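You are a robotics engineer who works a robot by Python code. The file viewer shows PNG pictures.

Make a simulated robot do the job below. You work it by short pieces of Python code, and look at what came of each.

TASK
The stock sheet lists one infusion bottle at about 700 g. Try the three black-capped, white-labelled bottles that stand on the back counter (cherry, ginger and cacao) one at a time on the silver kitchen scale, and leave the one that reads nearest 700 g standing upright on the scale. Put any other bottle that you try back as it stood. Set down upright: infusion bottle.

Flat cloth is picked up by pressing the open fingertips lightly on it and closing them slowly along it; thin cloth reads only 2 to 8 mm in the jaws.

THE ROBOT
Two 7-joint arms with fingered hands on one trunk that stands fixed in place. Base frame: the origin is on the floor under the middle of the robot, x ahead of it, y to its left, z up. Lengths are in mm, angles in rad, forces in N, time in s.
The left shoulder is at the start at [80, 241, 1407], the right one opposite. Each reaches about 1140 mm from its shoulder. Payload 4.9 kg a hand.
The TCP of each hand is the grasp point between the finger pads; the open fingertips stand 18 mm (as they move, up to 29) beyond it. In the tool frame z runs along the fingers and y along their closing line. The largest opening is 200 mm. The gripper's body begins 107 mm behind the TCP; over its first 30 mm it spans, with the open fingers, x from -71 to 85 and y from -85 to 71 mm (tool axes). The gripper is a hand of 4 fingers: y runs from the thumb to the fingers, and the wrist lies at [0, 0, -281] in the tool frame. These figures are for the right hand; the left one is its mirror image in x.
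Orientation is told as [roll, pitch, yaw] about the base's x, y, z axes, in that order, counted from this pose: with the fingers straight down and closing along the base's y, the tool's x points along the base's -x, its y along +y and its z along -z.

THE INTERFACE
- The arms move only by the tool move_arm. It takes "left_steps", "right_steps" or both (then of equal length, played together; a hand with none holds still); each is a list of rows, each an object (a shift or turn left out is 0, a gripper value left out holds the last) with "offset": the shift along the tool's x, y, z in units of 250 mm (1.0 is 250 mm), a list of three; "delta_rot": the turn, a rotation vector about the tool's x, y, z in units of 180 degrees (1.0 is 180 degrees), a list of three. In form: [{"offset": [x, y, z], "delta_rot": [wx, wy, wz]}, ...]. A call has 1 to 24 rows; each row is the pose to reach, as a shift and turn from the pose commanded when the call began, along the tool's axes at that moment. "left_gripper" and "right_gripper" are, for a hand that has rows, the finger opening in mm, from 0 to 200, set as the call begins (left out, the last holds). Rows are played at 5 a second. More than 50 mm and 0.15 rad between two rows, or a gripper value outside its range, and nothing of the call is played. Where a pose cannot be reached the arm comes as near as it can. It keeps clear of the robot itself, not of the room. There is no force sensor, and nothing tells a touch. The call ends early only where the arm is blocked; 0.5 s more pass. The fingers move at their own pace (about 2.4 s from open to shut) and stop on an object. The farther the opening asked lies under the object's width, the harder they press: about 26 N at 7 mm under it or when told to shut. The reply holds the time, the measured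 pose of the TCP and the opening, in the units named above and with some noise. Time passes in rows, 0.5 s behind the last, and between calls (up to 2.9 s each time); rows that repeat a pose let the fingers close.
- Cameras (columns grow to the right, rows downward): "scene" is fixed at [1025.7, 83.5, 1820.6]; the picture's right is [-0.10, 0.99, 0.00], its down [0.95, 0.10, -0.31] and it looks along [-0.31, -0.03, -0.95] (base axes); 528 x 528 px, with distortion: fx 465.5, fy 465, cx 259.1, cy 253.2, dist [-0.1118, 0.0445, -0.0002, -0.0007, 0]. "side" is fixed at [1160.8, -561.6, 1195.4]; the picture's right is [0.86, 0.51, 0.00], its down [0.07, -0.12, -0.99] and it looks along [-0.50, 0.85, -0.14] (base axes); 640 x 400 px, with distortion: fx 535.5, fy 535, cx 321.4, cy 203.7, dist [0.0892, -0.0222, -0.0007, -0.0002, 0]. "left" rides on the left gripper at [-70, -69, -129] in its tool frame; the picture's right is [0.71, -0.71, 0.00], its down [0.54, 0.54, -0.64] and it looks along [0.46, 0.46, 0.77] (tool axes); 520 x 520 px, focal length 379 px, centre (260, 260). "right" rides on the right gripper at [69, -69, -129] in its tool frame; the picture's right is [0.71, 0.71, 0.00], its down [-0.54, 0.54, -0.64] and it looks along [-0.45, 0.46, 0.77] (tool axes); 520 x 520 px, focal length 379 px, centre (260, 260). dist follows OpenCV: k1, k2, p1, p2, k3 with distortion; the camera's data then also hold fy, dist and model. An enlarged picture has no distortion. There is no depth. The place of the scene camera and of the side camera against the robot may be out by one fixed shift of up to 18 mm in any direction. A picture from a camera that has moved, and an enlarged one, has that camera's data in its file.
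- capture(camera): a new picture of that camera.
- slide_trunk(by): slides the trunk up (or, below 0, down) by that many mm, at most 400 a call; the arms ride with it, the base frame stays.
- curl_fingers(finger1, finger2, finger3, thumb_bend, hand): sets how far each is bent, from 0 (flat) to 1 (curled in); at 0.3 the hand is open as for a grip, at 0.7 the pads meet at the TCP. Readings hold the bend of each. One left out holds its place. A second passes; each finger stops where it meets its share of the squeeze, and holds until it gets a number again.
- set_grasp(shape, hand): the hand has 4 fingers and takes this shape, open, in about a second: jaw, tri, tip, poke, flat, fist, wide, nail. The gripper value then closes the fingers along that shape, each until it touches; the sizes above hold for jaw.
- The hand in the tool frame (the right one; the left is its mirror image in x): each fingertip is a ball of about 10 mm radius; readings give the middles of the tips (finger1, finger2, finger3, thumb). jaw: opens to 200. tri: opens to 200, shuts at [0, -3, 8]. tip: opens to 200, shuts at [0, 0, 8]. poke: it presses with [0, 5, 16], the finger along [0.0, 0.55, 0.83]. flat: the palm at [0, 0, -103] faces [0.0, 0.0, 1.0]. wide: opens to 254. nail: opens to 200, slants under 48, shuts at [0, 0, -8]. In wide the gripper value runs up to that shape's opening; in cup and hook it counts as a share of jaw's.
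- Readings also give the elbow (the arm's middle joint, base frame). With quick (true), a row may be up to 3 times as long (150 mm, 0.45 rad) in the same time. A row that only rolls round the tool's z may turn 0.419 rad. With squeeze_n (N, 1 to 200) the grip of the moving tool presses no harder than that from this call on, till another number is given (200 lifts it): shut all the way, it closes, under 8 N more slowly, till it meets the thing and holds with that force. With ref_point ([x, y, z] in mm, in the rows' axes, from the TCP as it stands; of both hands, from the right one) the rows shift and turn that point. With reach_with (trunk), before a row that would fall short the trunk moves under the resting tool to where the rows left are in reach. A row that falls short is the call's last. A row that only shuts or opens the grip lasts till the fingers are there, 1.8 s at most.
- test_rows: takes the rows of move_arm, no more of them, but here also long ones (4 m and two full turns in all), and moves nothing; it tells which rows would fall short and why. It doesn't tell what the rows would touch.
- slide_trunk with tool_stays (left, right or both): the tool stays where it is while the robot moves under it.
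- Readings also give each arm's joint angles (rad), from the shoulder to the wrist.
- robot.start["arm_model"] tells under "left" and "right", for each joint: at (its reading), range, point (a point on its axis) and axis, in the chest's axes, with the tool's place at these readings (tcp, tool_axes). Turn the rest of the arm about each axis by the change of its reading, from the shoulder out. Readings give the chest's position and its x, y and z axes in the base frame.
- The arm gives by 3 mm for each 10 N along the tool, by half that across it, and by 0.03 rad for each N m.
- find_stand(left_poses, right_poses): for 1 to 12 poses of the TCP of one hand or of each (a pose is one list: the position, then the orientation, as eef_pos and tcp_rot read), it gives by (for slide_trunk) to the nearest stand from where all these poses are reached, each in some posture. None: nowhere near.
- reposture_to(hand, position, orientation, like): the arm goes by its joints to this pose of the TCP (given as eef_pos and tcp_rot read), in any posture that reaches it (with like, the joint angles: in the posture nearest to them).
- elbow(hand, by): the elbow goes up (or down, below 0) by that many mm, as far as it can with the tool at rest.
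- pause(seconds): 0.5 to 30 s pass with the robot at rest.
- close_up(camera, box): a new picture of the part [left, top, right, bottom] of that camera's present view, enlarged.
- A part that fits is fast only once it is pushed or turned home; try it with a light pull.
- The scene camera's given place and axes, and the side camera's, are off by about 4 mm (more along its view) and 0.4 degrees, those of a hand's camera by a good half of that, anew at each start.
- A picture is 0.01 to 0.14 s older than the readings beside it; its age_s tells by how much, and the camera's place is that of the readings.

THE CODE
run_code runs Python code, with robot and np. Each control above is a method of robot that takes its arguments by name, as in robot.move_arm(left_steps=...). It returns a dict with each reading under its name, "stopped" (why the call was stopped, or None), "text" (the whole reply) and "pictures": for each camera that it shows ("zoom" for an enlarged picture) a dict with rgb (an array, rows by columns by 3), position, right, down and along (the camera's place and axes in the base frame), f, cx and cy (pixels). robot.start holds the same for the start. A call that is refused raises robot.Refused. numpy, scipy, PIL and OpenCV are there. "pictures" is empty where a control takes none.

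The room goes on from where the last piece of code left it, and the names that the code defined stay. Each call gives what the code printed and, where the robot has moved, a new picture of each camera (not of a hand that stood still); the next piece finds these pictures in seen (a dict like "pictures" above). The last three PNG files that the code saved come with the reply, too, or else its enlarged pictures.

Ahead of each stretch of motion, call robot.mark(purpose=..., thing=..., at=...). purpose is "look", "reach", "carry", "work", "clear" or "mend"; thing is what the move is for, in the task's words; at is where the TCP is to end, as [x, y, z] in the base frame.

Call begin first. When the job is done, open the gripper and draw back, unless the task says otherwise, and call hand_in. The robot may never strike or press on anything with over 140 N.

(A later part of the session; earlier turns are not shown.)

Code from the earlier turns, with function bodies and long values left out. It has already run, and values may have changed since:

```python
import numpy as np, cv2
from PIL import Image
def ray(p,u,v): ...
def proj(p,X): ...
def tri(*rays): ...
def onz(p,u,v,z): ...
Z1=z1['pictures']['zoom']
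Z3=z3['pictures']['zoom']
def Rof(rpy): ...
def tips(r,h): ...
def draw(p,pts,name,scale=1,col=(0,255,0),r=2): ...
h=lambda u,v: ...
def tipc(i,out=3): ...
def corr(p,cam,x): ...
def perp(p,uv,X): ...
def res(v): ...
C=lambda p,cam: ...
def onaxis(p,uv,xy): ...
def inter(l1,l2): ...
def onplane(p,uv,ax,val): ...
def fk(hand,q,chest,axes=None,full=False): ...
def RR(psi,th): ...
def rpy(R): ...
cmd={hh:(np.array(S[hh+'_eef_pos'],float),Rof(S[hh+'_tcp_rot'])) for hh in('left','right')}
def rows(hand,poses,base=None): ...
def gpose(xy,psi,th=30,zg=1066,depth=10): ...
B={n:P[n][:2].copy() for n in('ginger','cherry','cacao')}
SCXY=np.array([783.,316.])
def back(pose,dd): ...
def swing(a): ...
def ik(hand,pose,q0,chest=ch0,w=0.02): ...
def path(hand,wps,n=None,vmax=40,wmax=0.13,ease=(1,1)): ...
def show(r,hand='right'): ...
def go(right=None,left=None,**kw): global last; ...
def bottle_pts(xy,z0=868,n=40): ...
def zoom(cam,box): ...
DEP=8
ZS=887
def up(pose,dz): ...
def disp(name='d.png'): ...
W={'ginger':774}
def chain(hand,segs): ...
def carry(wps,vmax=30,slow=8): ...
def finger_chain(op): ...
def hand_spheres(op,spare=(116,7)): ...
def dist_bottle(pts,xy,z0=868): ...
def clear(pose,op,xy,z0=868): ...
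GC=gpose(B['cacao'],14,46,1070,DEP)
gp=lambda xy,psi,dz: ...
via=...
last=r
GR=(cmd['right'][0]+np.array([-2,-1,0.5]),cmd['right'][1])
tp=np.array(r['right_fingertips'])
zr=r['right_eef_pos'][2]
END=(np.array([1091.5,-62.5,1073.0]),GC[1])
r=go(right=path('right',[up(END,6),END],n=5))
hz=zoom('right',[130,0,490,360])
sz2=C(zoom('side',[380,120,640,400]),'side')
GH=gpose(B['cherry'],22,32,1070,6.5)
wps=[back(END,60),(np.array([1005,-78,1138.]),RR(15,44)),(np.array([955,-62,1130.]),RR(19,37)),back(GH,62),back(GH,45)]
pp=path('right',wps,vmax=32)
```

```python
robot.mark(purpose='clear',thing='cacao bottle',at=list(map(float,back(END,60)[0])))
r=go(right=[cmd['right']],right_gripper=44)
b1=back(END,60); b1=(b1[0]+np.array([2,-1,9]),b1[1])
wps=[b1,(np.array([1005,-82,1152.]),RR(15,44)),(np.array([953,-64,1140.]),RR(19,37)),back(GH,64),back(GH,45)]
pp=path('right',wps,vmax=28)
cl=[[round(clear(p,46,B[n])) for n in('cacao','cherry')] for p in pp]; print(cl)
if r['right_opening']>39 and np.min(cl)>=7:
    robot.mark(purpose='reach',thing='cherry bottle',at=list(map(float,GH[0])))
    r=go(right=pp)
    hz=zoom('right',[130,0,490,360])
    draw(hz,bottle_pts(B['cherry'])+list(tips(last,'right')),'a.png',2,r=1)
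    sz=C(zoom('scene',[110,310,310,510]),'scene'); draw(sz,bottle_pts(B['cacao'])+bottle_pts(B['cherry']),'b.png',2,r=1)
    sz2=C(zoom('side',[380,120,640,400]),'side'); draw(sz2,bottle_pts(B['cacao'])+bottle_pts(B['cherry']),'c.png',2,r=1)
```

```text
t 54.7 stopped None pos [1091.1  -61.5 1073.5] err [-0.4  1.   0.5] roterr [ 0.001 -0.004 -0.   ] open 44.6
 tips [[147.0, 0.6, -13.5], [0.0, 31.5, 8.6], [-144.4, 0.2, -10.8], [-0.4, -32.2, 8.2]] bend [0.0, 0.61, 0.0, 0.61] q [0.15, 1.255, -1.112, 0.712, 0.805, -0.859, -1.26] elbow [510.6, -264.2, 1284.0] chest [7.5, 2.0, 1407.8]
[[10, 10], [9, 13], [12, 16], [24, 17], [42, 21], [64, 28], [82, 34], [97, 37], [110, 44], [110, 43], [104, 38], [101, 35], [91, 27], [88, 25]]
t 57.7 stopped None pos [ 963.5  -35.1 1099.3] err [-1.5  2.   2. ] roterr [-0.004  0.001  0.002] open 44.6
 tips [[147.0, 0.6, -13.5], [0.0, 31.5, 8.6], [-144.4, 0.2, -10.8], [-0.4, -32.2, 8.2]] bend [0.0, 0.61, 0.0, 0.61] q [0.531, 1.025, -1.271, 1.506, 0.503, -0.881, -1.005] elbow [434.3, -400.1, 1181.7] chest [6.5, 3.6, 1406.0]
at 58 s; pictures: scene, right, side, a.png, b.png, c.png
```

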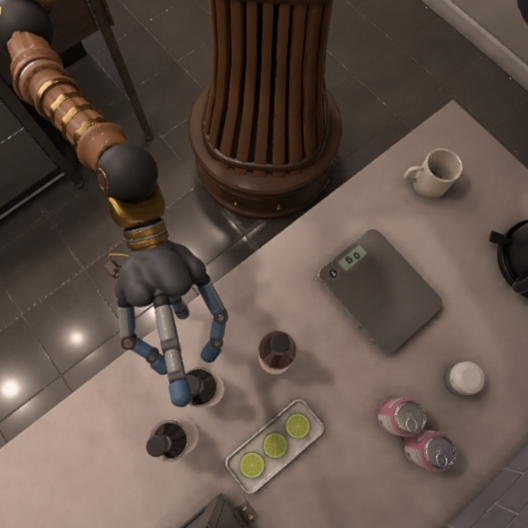

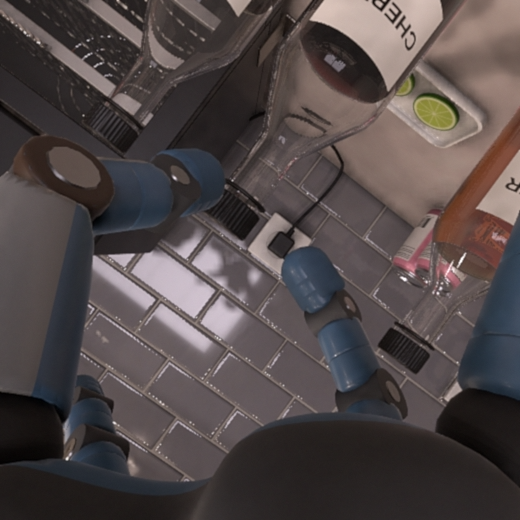

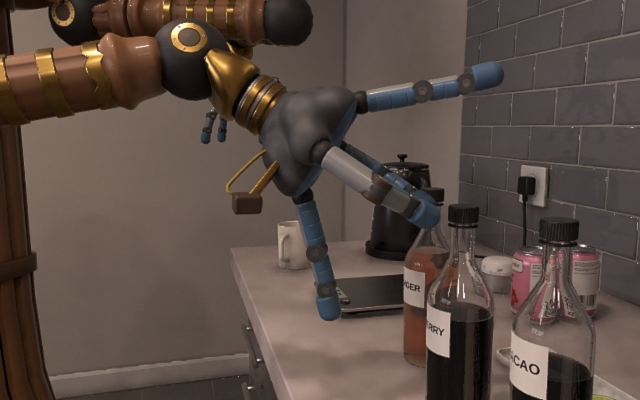

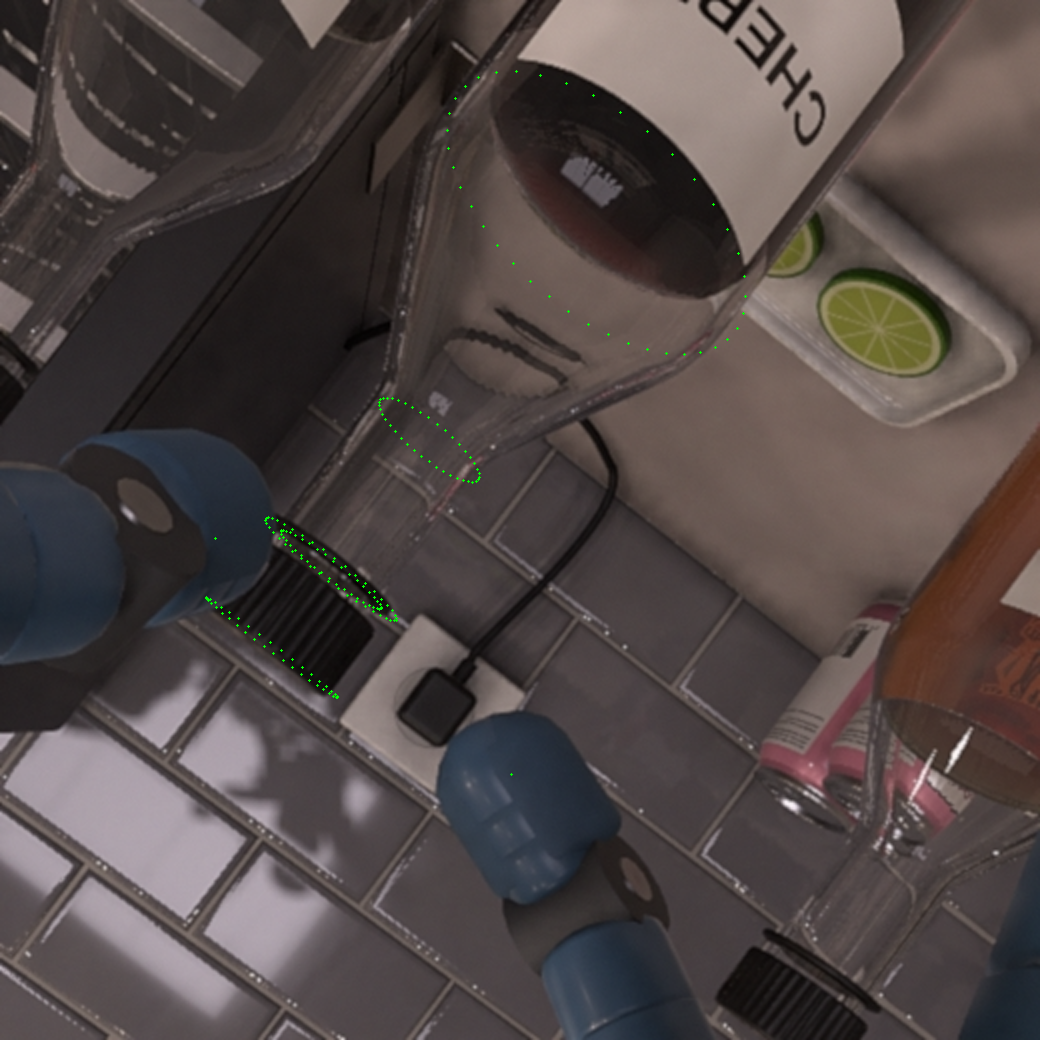

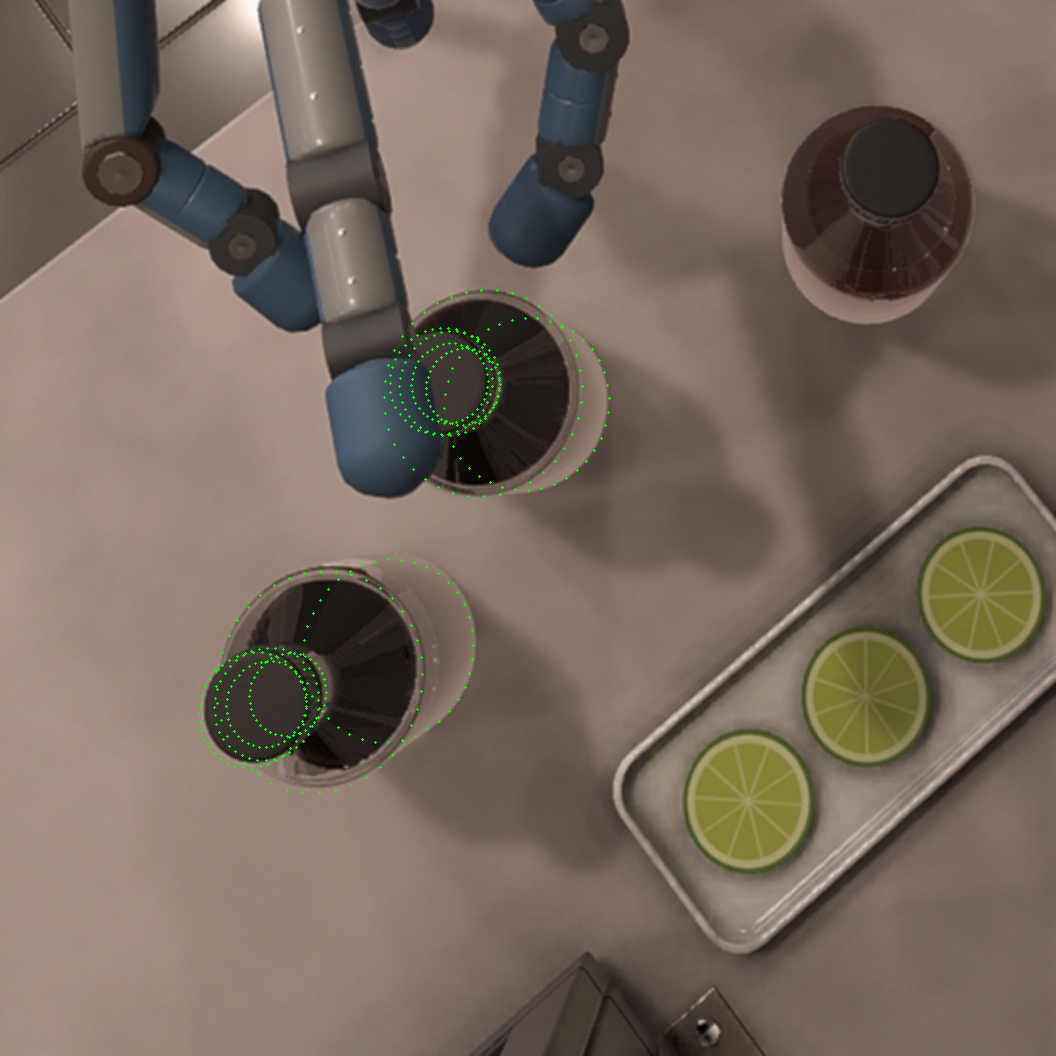

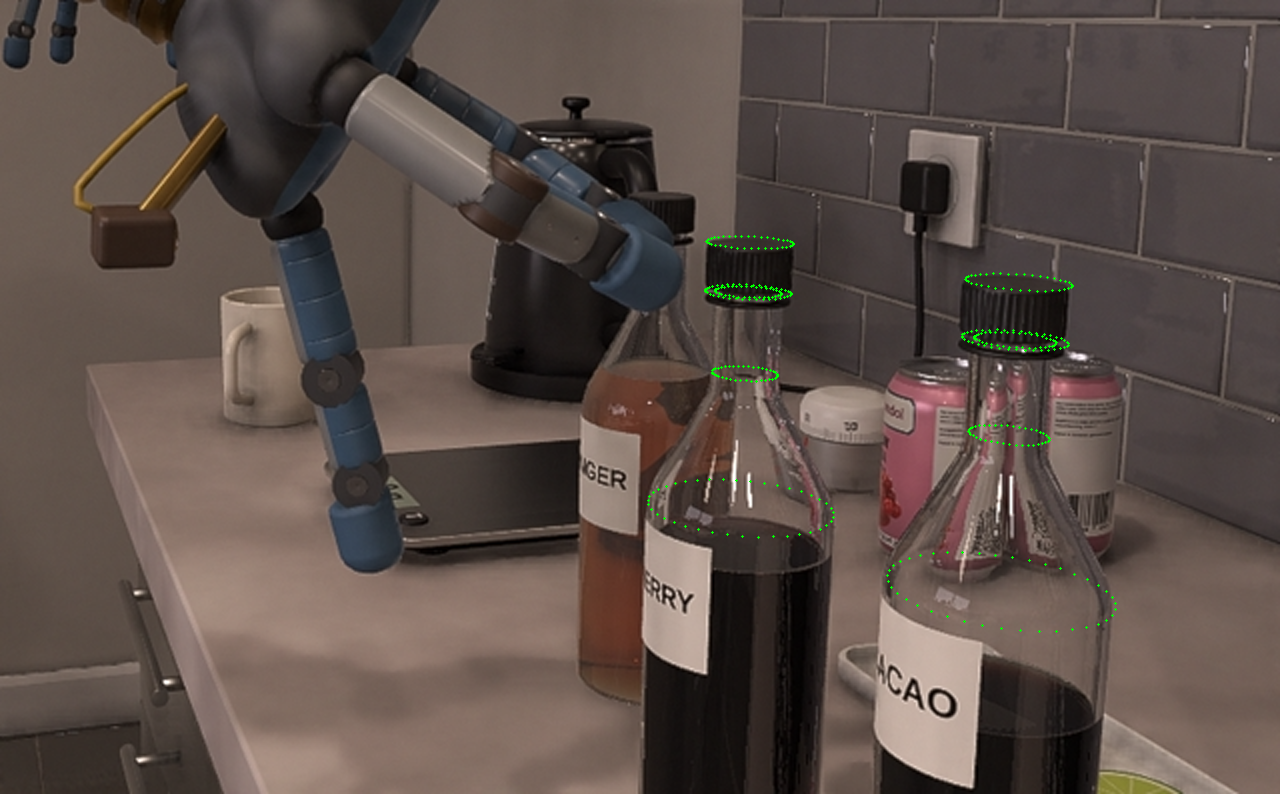

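```python
GH1=(GH[0]+np.array([0.3,-1.7,-1]),GH[1])
r=go(right=path('right',[GH1],n=5))
tp=tips(last,'right'); pc=(tp[1]+tp[3])/2; print('pinch centre',pc,'bottle',B['cherry'])
if np.linalg.norm(pc[:2]-B['cherry'])<3.5:
    r=go(right=[GH1],right_gripper=0)
hz=zoom('right',[130,0,490,360])
draw(hz,bottle_pts(B['cherry'])+list(tips(last,'right')),'a.png',2,r=1)
sz2=C(zoom('side',[380,140,560,330]),'side'); draw(sz2,bottle_pts(B['cherry'])+list(tips(last,'right')),'c.png',2,r=1)
```

```text
t 59.7 stopped None pos [1000.1  -23.6 1074.6] err [-0.5  0.9  2.2] roterr [-0.003 -0.002  0.003] open 44.6
 tips [[147.0, 0.6, -13.5], [0.0, 31.5, 8.6], [-144.4, 0.2, -10.8], [-0.4, -32.2, 8.2]] bend [0.0, 0.61, 0.0, 0.61] q [0.443, 1.042, -1.257, 1.332, 0.52, -0.782, -1.035] elbow [452.1, -372.1, 1189.7] chest [6.3, 3.6, 1406.0]
pinch centre [1006.935  -21.208 1070.325] bottle [1005.45   -20.709]
t 61.6 stopped None pos [1000.7  -23.  1072.5] err [0.1 1.5 0.1] roterr [-0.003 -0.002  0.003] open 21.3
 tips [[134.0, 0.6, -3.3], [-0.4, 18.0, 7.9], [-130.8, -0.3, -1.8], [0.0, -19.4, 6.8]] bend [0.13, 0.67, 0.15, 0.65] q [0.443, 1.042, -1.257, 1.33, 0.52, -0.78, -1.035] elbow [451.1, -373.9, 1191.4] chest [6.3, 3.7, 1406.0]
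at 62 s; pictures: scene, right, side, a.png, c.png
```

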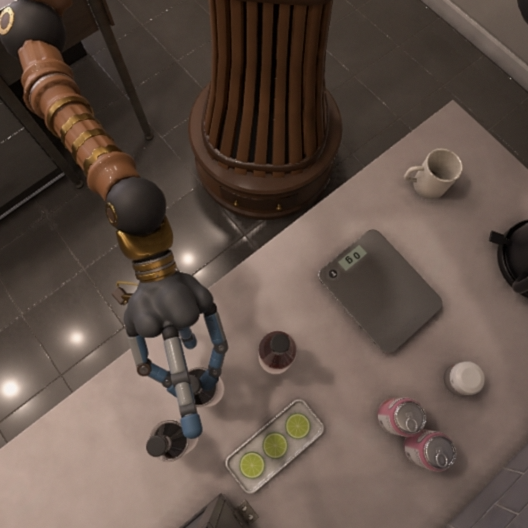

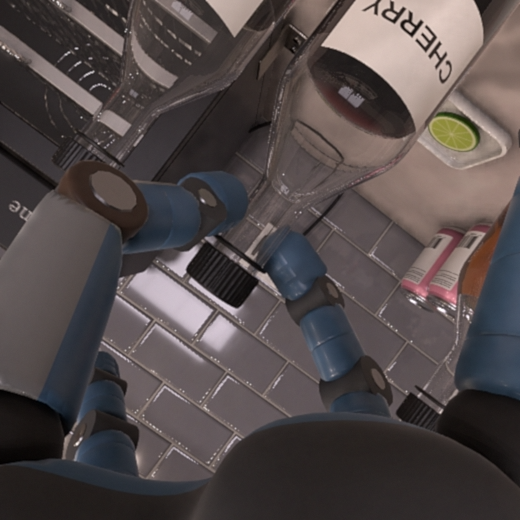

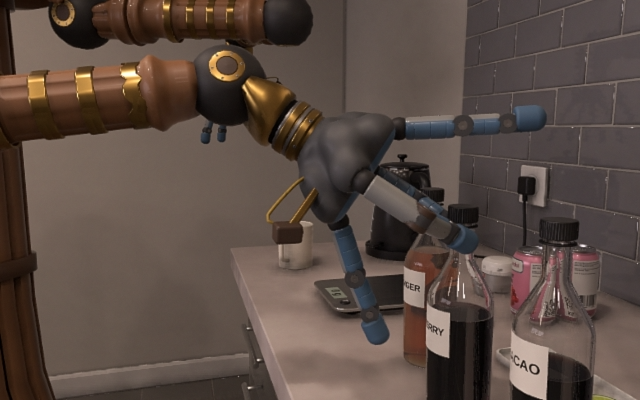

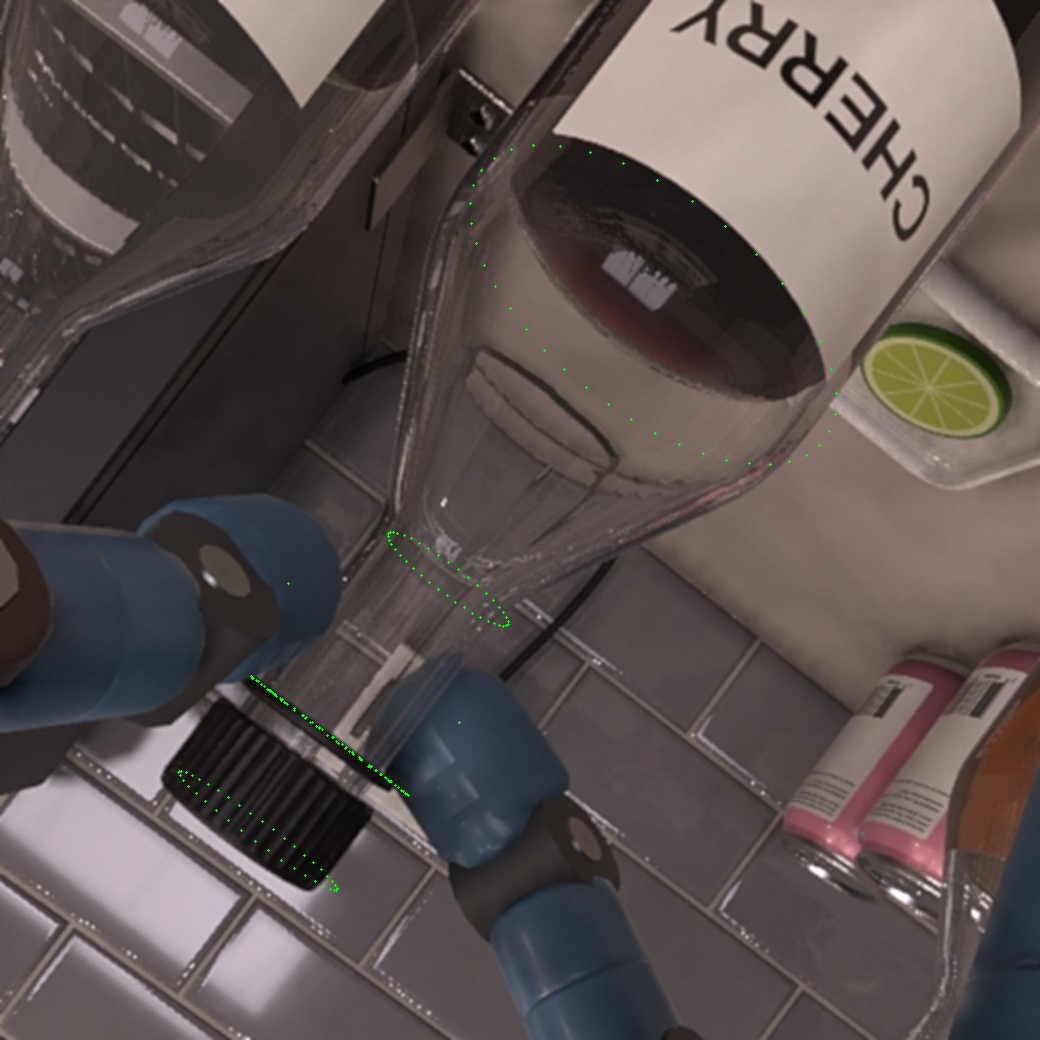

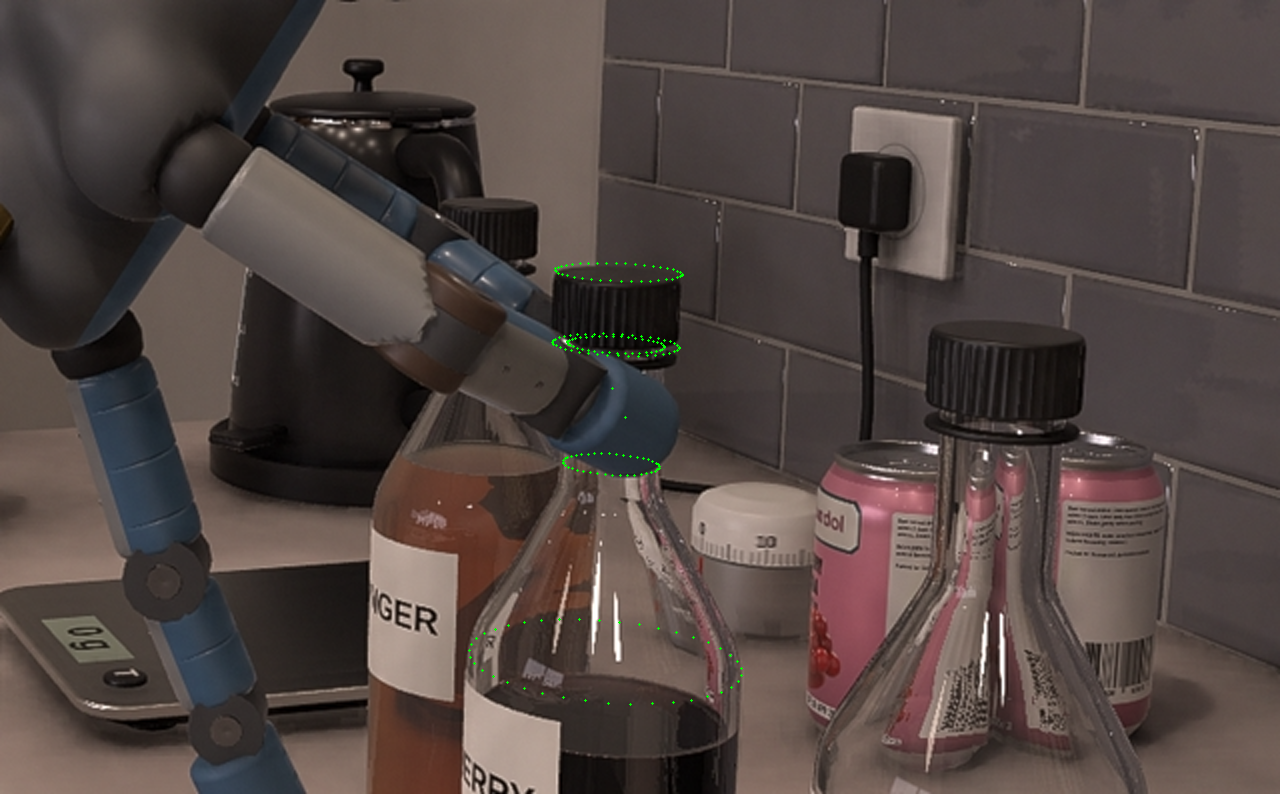

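```python
gq=lambda xy,psi,dz: gpose(xy,psi,32,1069+dz,6.5)
GS3=gq(SCXY,30,19); GS3=(np.r_[GS3[0][:2],1090.3],GS3[1])
via3=[gq((970,-22),22,43),gq((885,-3),23,46),gq((822,85),25,46),gq((794,200),28,46),gq((785,290),30,45)]
pp=carry([up(GH1,22)]+via3+[up(GS3,20),GS3],vmax=36)
print(len(pp)); ok=len(pp)<=24
for p in pp:
    c_=p[0]+6.5*p[1][:,2]
    a_=[round(clear(p,20,B[n])) for n in('cacao','ginger_now')]+[round(np.linalg.norm(c_[:2]-B[n])-66) for n in('cacao','ginger_now')]
    print(p[0].round(),a_); ok&=min(a_)>25
if ok and robot.test_rows(right_steps=rows('right',pp))['text'].startswith('every row'):
    robot.mark(purpose='carry',thing='cherry bottle',at=list(map(float,GS3[0])))
    r=go(right=pp)
    disp()
    hz=zoom('right',[130,0,490,360])
    draw(hz,bottle_pts(SCXY,ZS)+list(tips(last,'right')),'a.png',2,r=1)
    sz2=C(zoom('side',[290,130,450,330]),'side'); draw(sz2,bottle_pts(SCXY,ZS),'c.png',2,r=1)
```

```text
23
[1001.  -24. 1077.] [59, 62, 35, 82]
[1001.  -24. 1089.] [58, 63, 35, 82]
[ 996.  -24. 1103.] [63, 66, 39, 79]
[ 970.  -24. 1115.] [89, 69, 64, 68]
[ 942.  -22. 1117.] [118, 69, 91, 60]
[ 909.  -15. 1118.] [151, 72, 125, 53]
[ 880.   -5. 1118.] [180, 75, 155, 51]
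[ 858.   12. 1118.] [206, 76, 182, 46]
[ 838.   40. 1118.] [232, 78, 210, 41]
[ 822.   70. 1118.] [256, 80, 237, 42]
[ 811.   99. 1118.] [276, 80, 260, 48]
[ 802.  130. 1118.] [297, 86, 283, 60]
[ 795.  161. 1118.] [318, 99, 308, 77]
[ 790.  193. 1118.] [339, 112, 332, 97]
[ 786.  224. 1118.] [358, 129, 355, 119]
[ 783.  253. 1118.] [377, 147, 378, 142]
[ 781.  279. 1118.] [394, 162, 398, 163]
[ 779.  303. 1115.] [411, 178, 417, 183]
[ 778.  313. 1109.] [418, 183, 425, 191]
[ 778.  313. 1099.] [415, 182, 425, 191]
[ 778.  313. 1094.] [414, 181, 425, 191]
[ 778.  313. 1092.] [414, 181, 425, 191]
[ 778.  313. 1090.] [413, 181, 425, 191]
t 66.5 stopped None pos [ 778.6  314.  1091.7] err [0.4 0.8 1.4] roterr [-0.003  0.001  0.002] open 20.6
 tips [[115.9, -0.5, 7.2], [-0.9, 18.3, 8.2], [-126.7, -0.3, 0.9], [0.0, -17.9, 6.9]] bend [0.26, 0.67, 0.17, 0.65] q [0.002, 0.984, -1.274, 1.559, 0.169, -1.148, -0.625] elbow [458.1, -201.8, 1169.3] chest [6.1, 3.4, 1406.5]
at 67 s; pictures: scene, right, side, d.png, a.png, c.png
```

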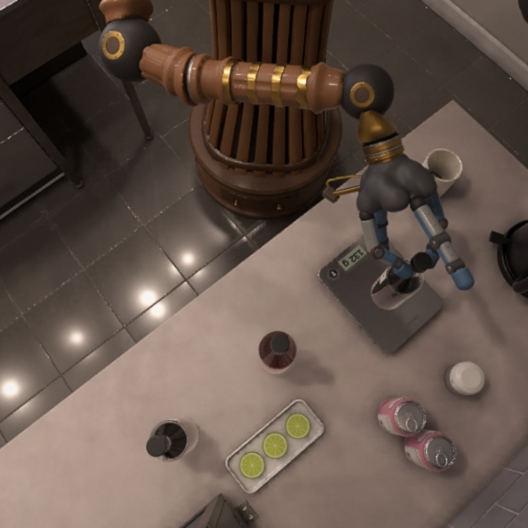

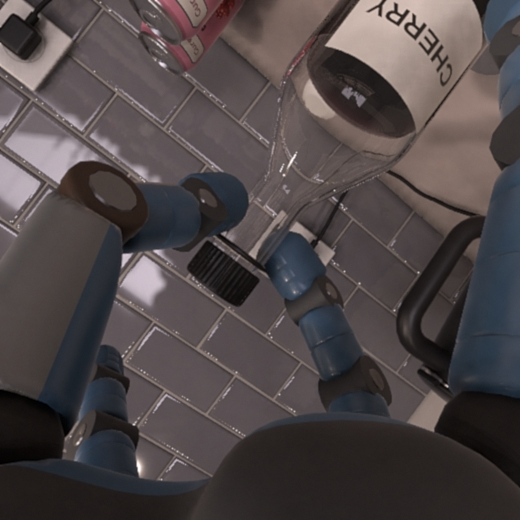

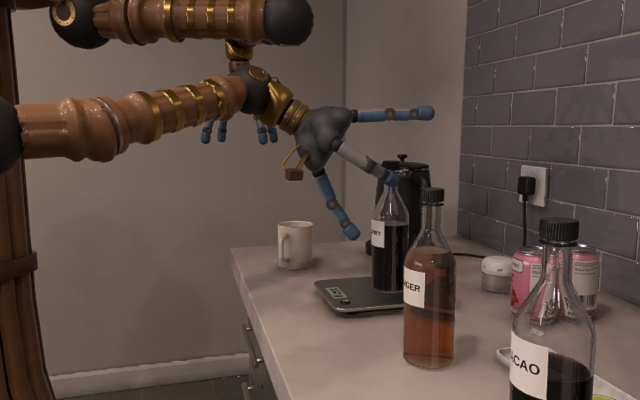

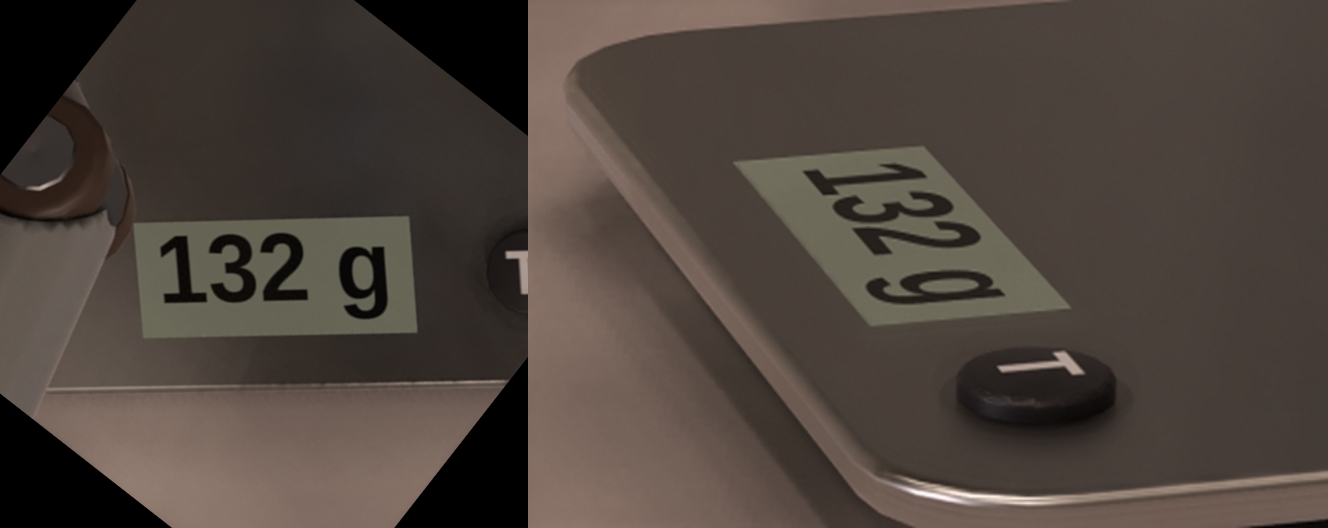

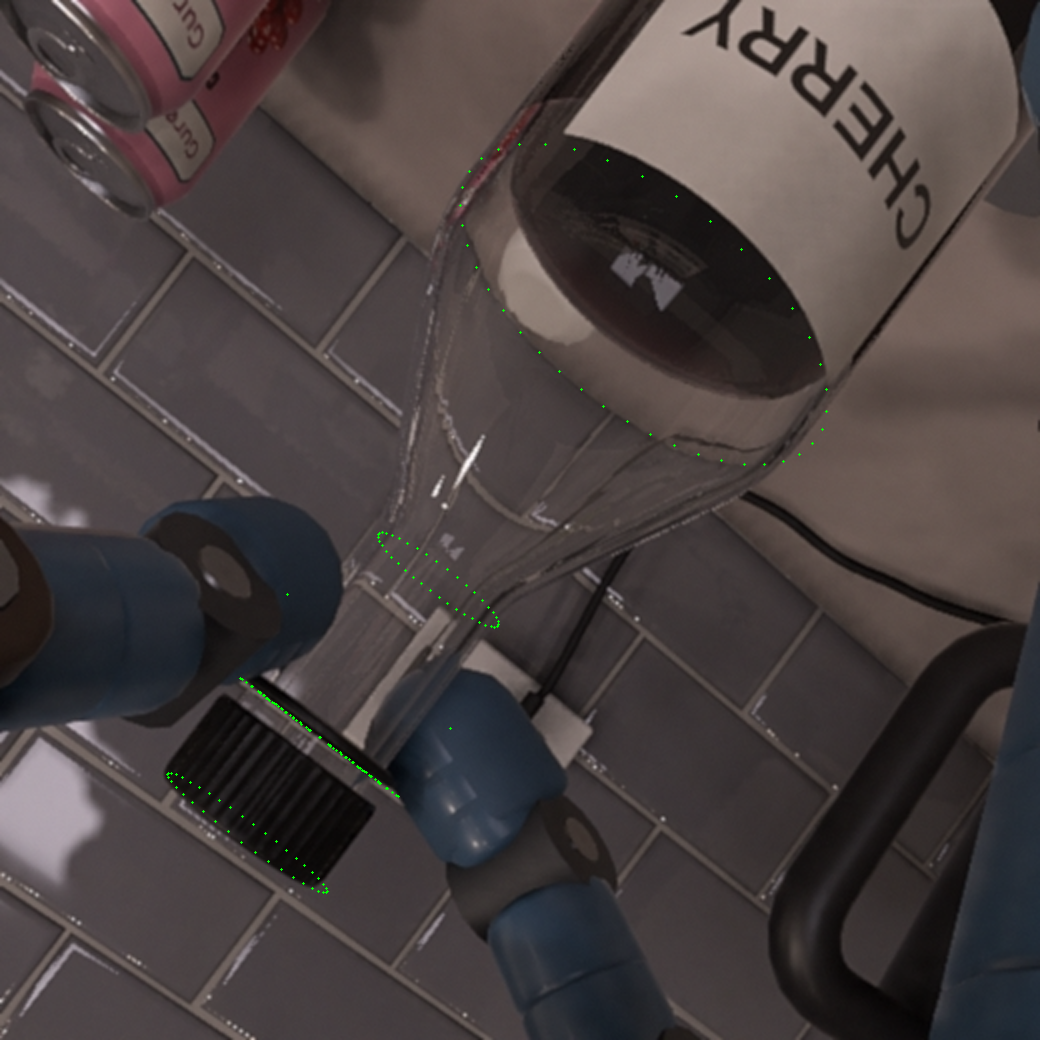

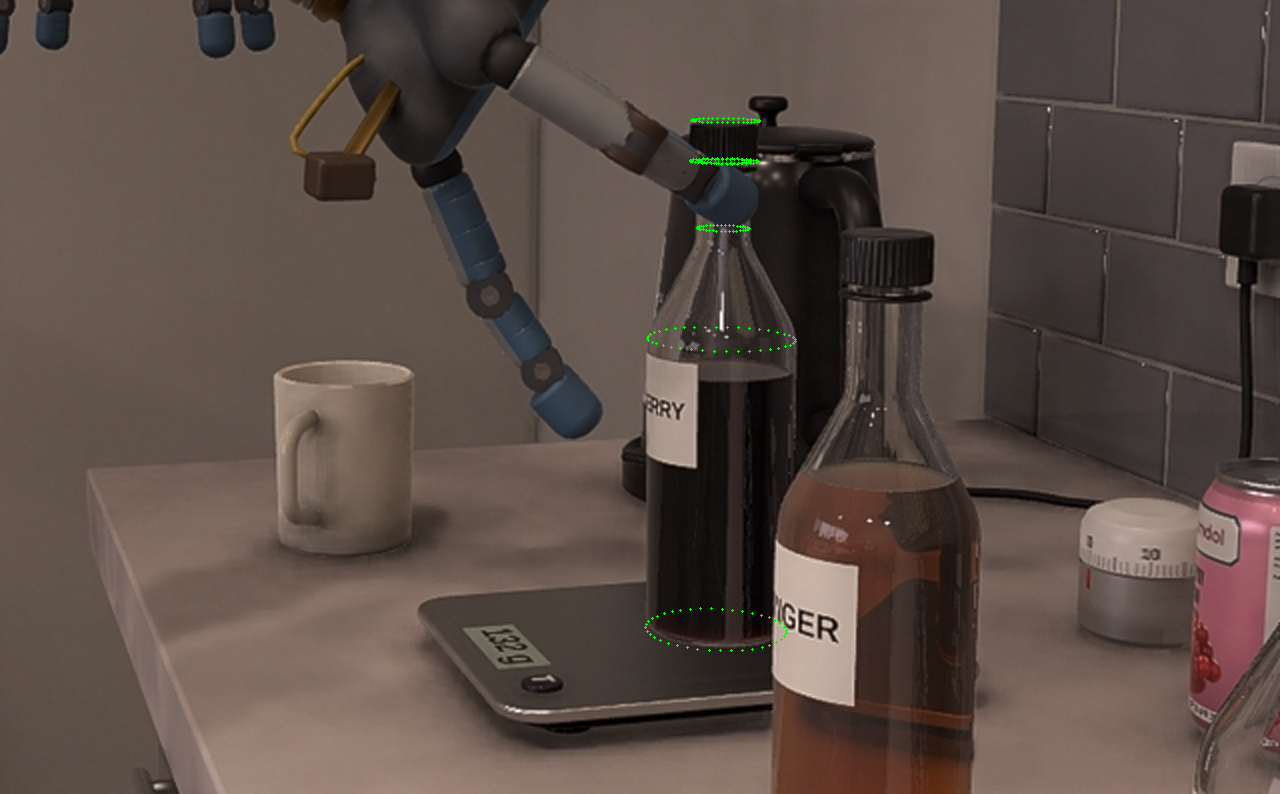

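```python
robot.mark(purpose='clear',thing='cherry bottle',at=list(map(float,up(GS3,-1.5)[0])))
r=go(right=[up(GS3,-1.5)]*4,right_gripper=56); disp('d0.png')
robot.mark(purpose='look',thing='kitchen scale',at=list(map(float,cmd['right'][0])))
r=robot.pause(seconds=1.2); last=r; show(r); disp()
```

```text
t 67.8 stopped None pos [ 777.4  314.5 1089.4] err [-0.8  1.3  0.6] roterr [-0.001 -0.001  0.002] open 56.1
 tips [[137.3, -0.3, -5.8], [-0.1, 37.8, 8.2], [-141.1, -0.5, -9.6], [-0.5, -36.9, 8.2]] bend [0.12, 0.59, 0.0, 0.59] q [0.002, 0.981, -1.274, 1.553, 0.168, -1.143, -0.625] elbow [459.9, -202.7, 1168.1] chest [5.6, 3.5, 1405.8]
t 69.0 stopped None pos [ 777.4  314.7 1089.5] err [-0.8  1.5  0.7] roterr [-0.001 -0.001  0.002] open 56.2
 tips [[145.5, -0.1, -13.1], [-0.1, 37.8, 8.2], [-146.2, -0.3, -13.5], [0.2, -37.9, 8.0]] bend [0.0, 0.59, 0.0, 0.59] q [0.002, 0.981, -1.274, 1.553, 0.168, -1.143, -0.625] elbow [459.9, -202.7, 1168.1] chest [5.6, 3.6, 1405.8]
at 69 s; pictures: scene, right, side, d0.png, d.png
```

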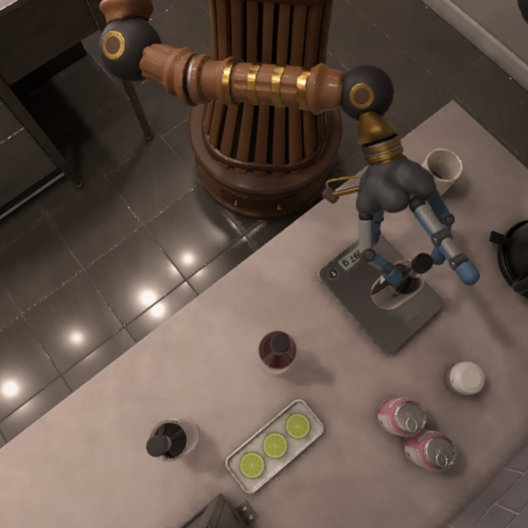

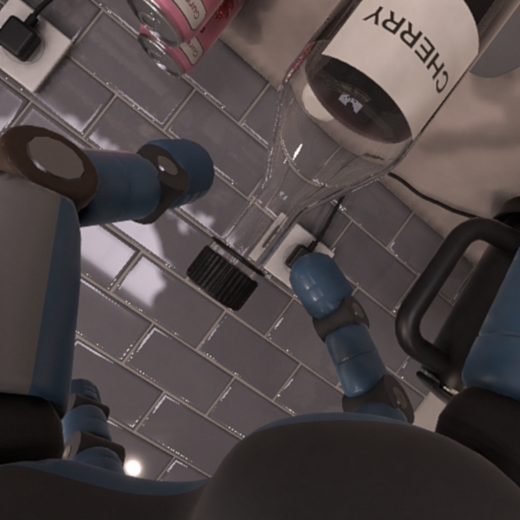

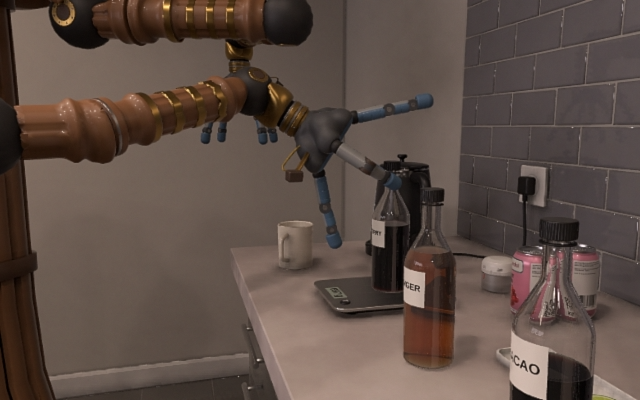

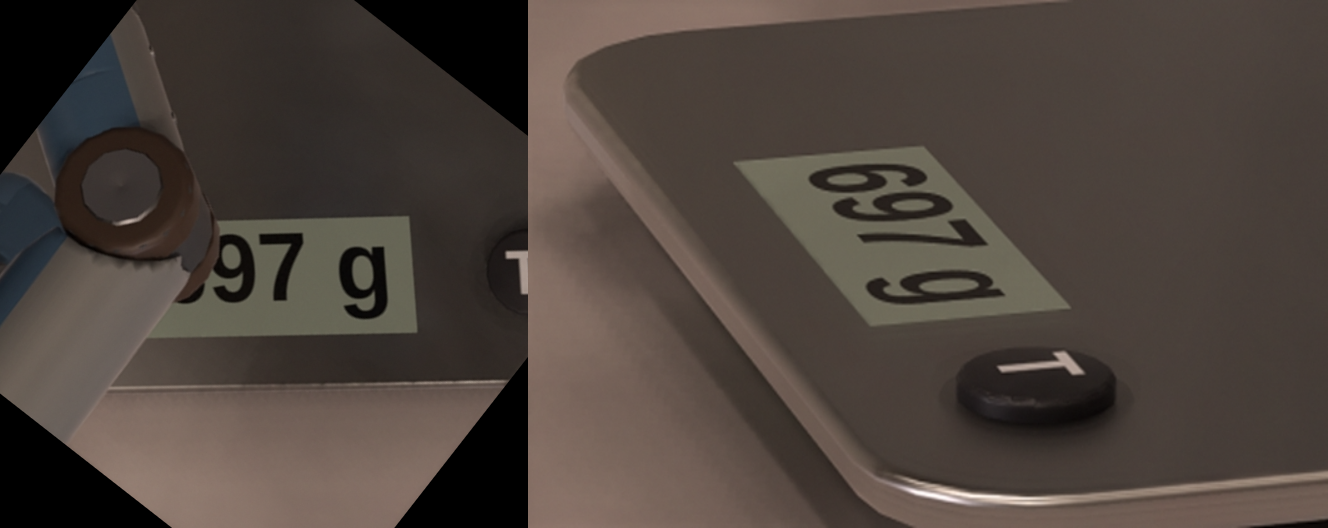

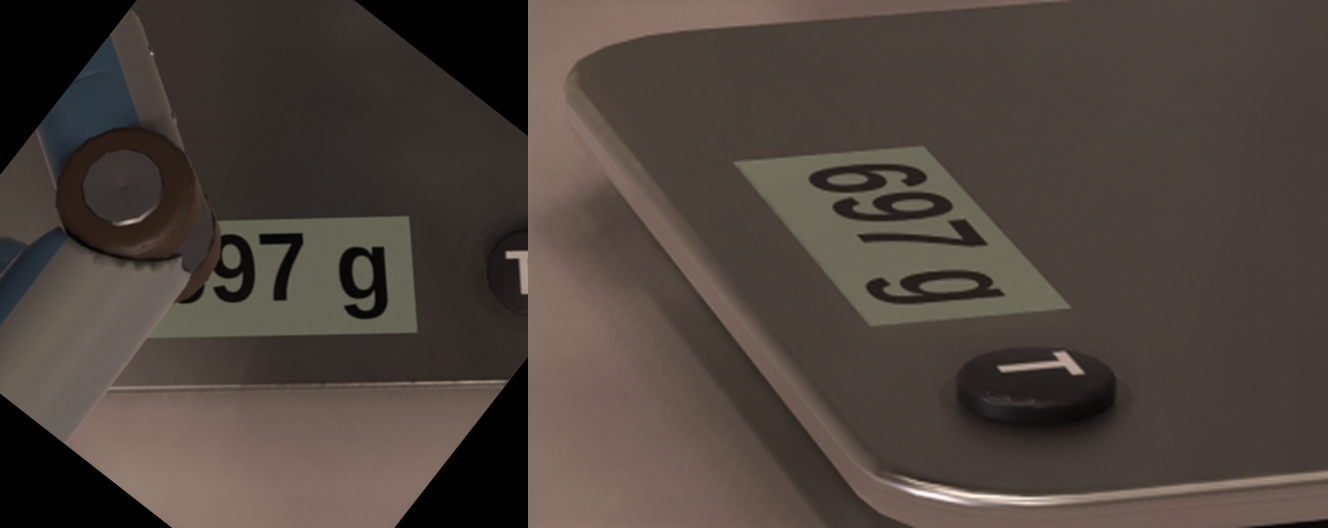

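```python
W['cherry']=697
cur=cmd['right']; OUT=(np.array([650,170,1190.]),RR(25,35))
pp=path('right',[back(cur,70),OUT],vmax=36)
print(len(pp),[[round(clear(p,56,SCXY,ZS)),round(clear(p,200,B['ginger_now']))] for p in pp])
t_=robot.test_rows(right_steps=rows('right',pp)); print(t_['text'])
if t_['text'].startswith('every row'):
    robot.mark(purpose='clear',thing='cherry bottle',at=list(map(float,OUT[0])))
    r=go(right=pp,right_gripper=200)
    disp()
    n1=zoom('scene',[120,300,340,520]); n3=zoom('side',[380,160,620,400])
    Image.fromarray(np.hstack([Z1['rgb'],n1['rgb']])).save('a.png')
    Image.fromarray(np.vstack([Z3['rgb'],n3['rgb']])).save('b.png')
```

```text
9 [[15, 120], [21, 127], [41, 138], [63, 149], [88, 164], [114, 181], [140, 199], [159, 214], [166, 219]]
every row is in reach
right fingertips at the last pose, as now bent (base frame): [[564.0, 131.0, 1078.0], [640.0, 208.0, 1186.0], [716.0, 202.0, 1318.0], [672.0, 139.0, 1186.0]]
t 71.1 stopped None pos [ 648.6  171.  1190.9] err [-1.4  1.   0.9] roterr [-0.    -0.     0.005] open 199.7
 tips [[145.5, -0.1, -13.1], [0.7, 110.6, 8.0], [-146.2, -0.3, -13.5], [-0.3, -110.2, 7.6]] bend [0.0, 0.3, 0.0, 0.3] q [0.25, 0.941, -1.288, 2.171, 0.232, -1.655, -0.613] elbow [448.2, -293.4, 1153.6] chest [5.2, 1.6, 1407.9]
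at 71 s; pictures: scene, right, side, d.png, a.png, b.png
```

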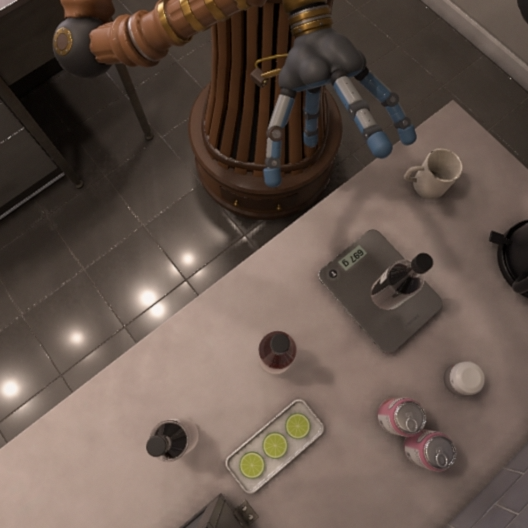

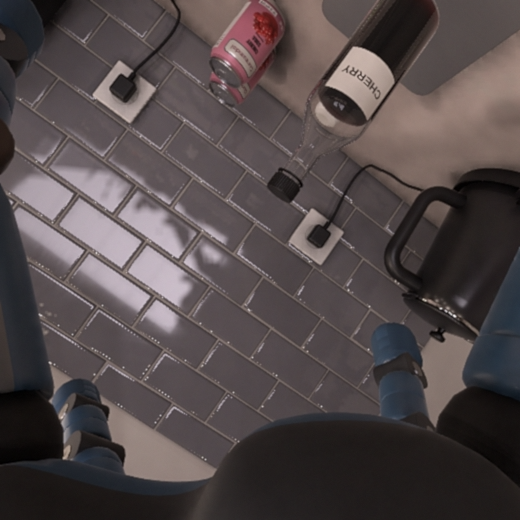

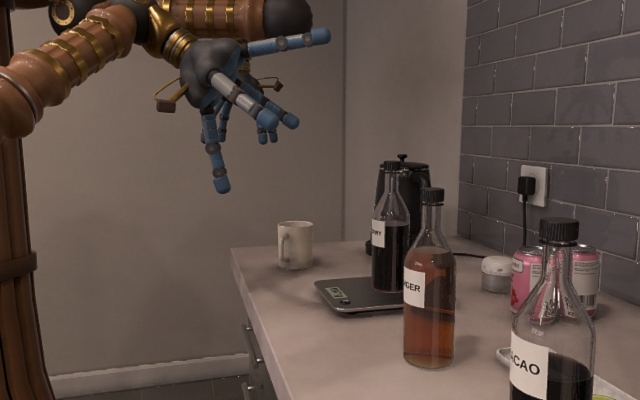

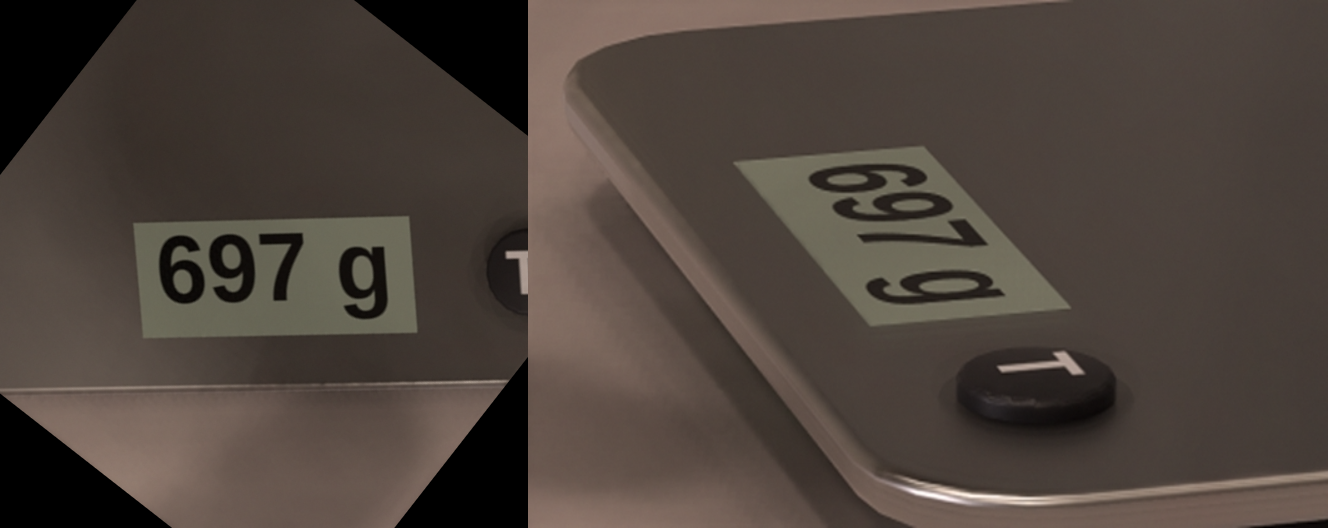

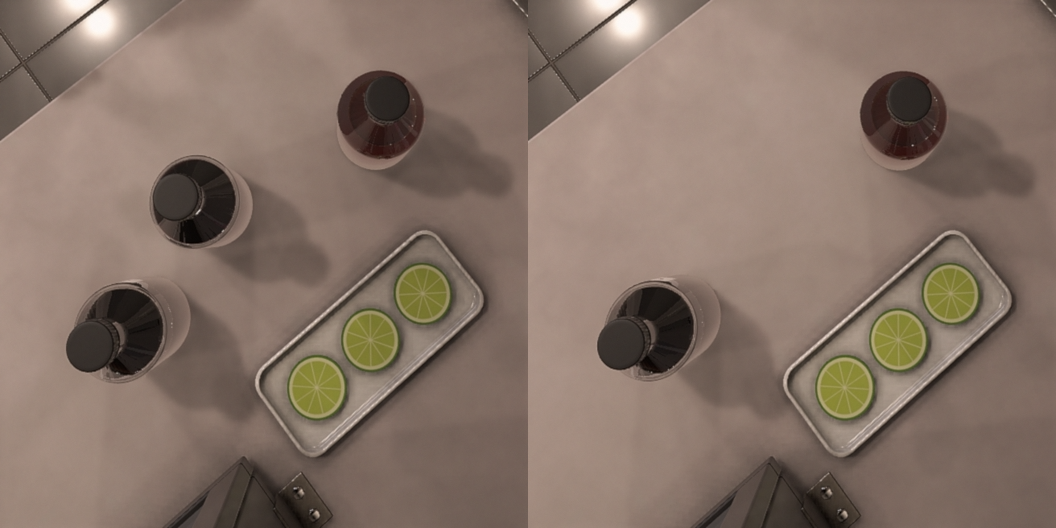

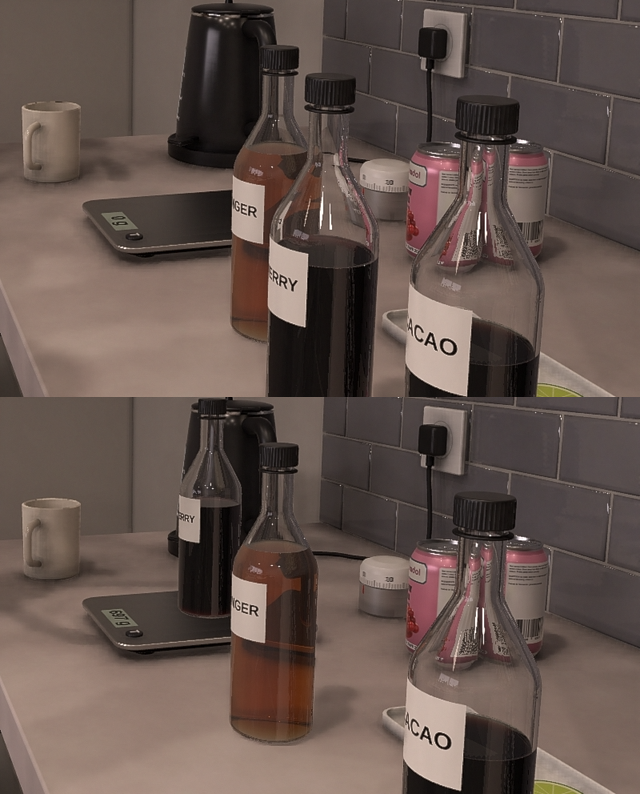

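Request:
hand_in()

```text
Handed in.
```

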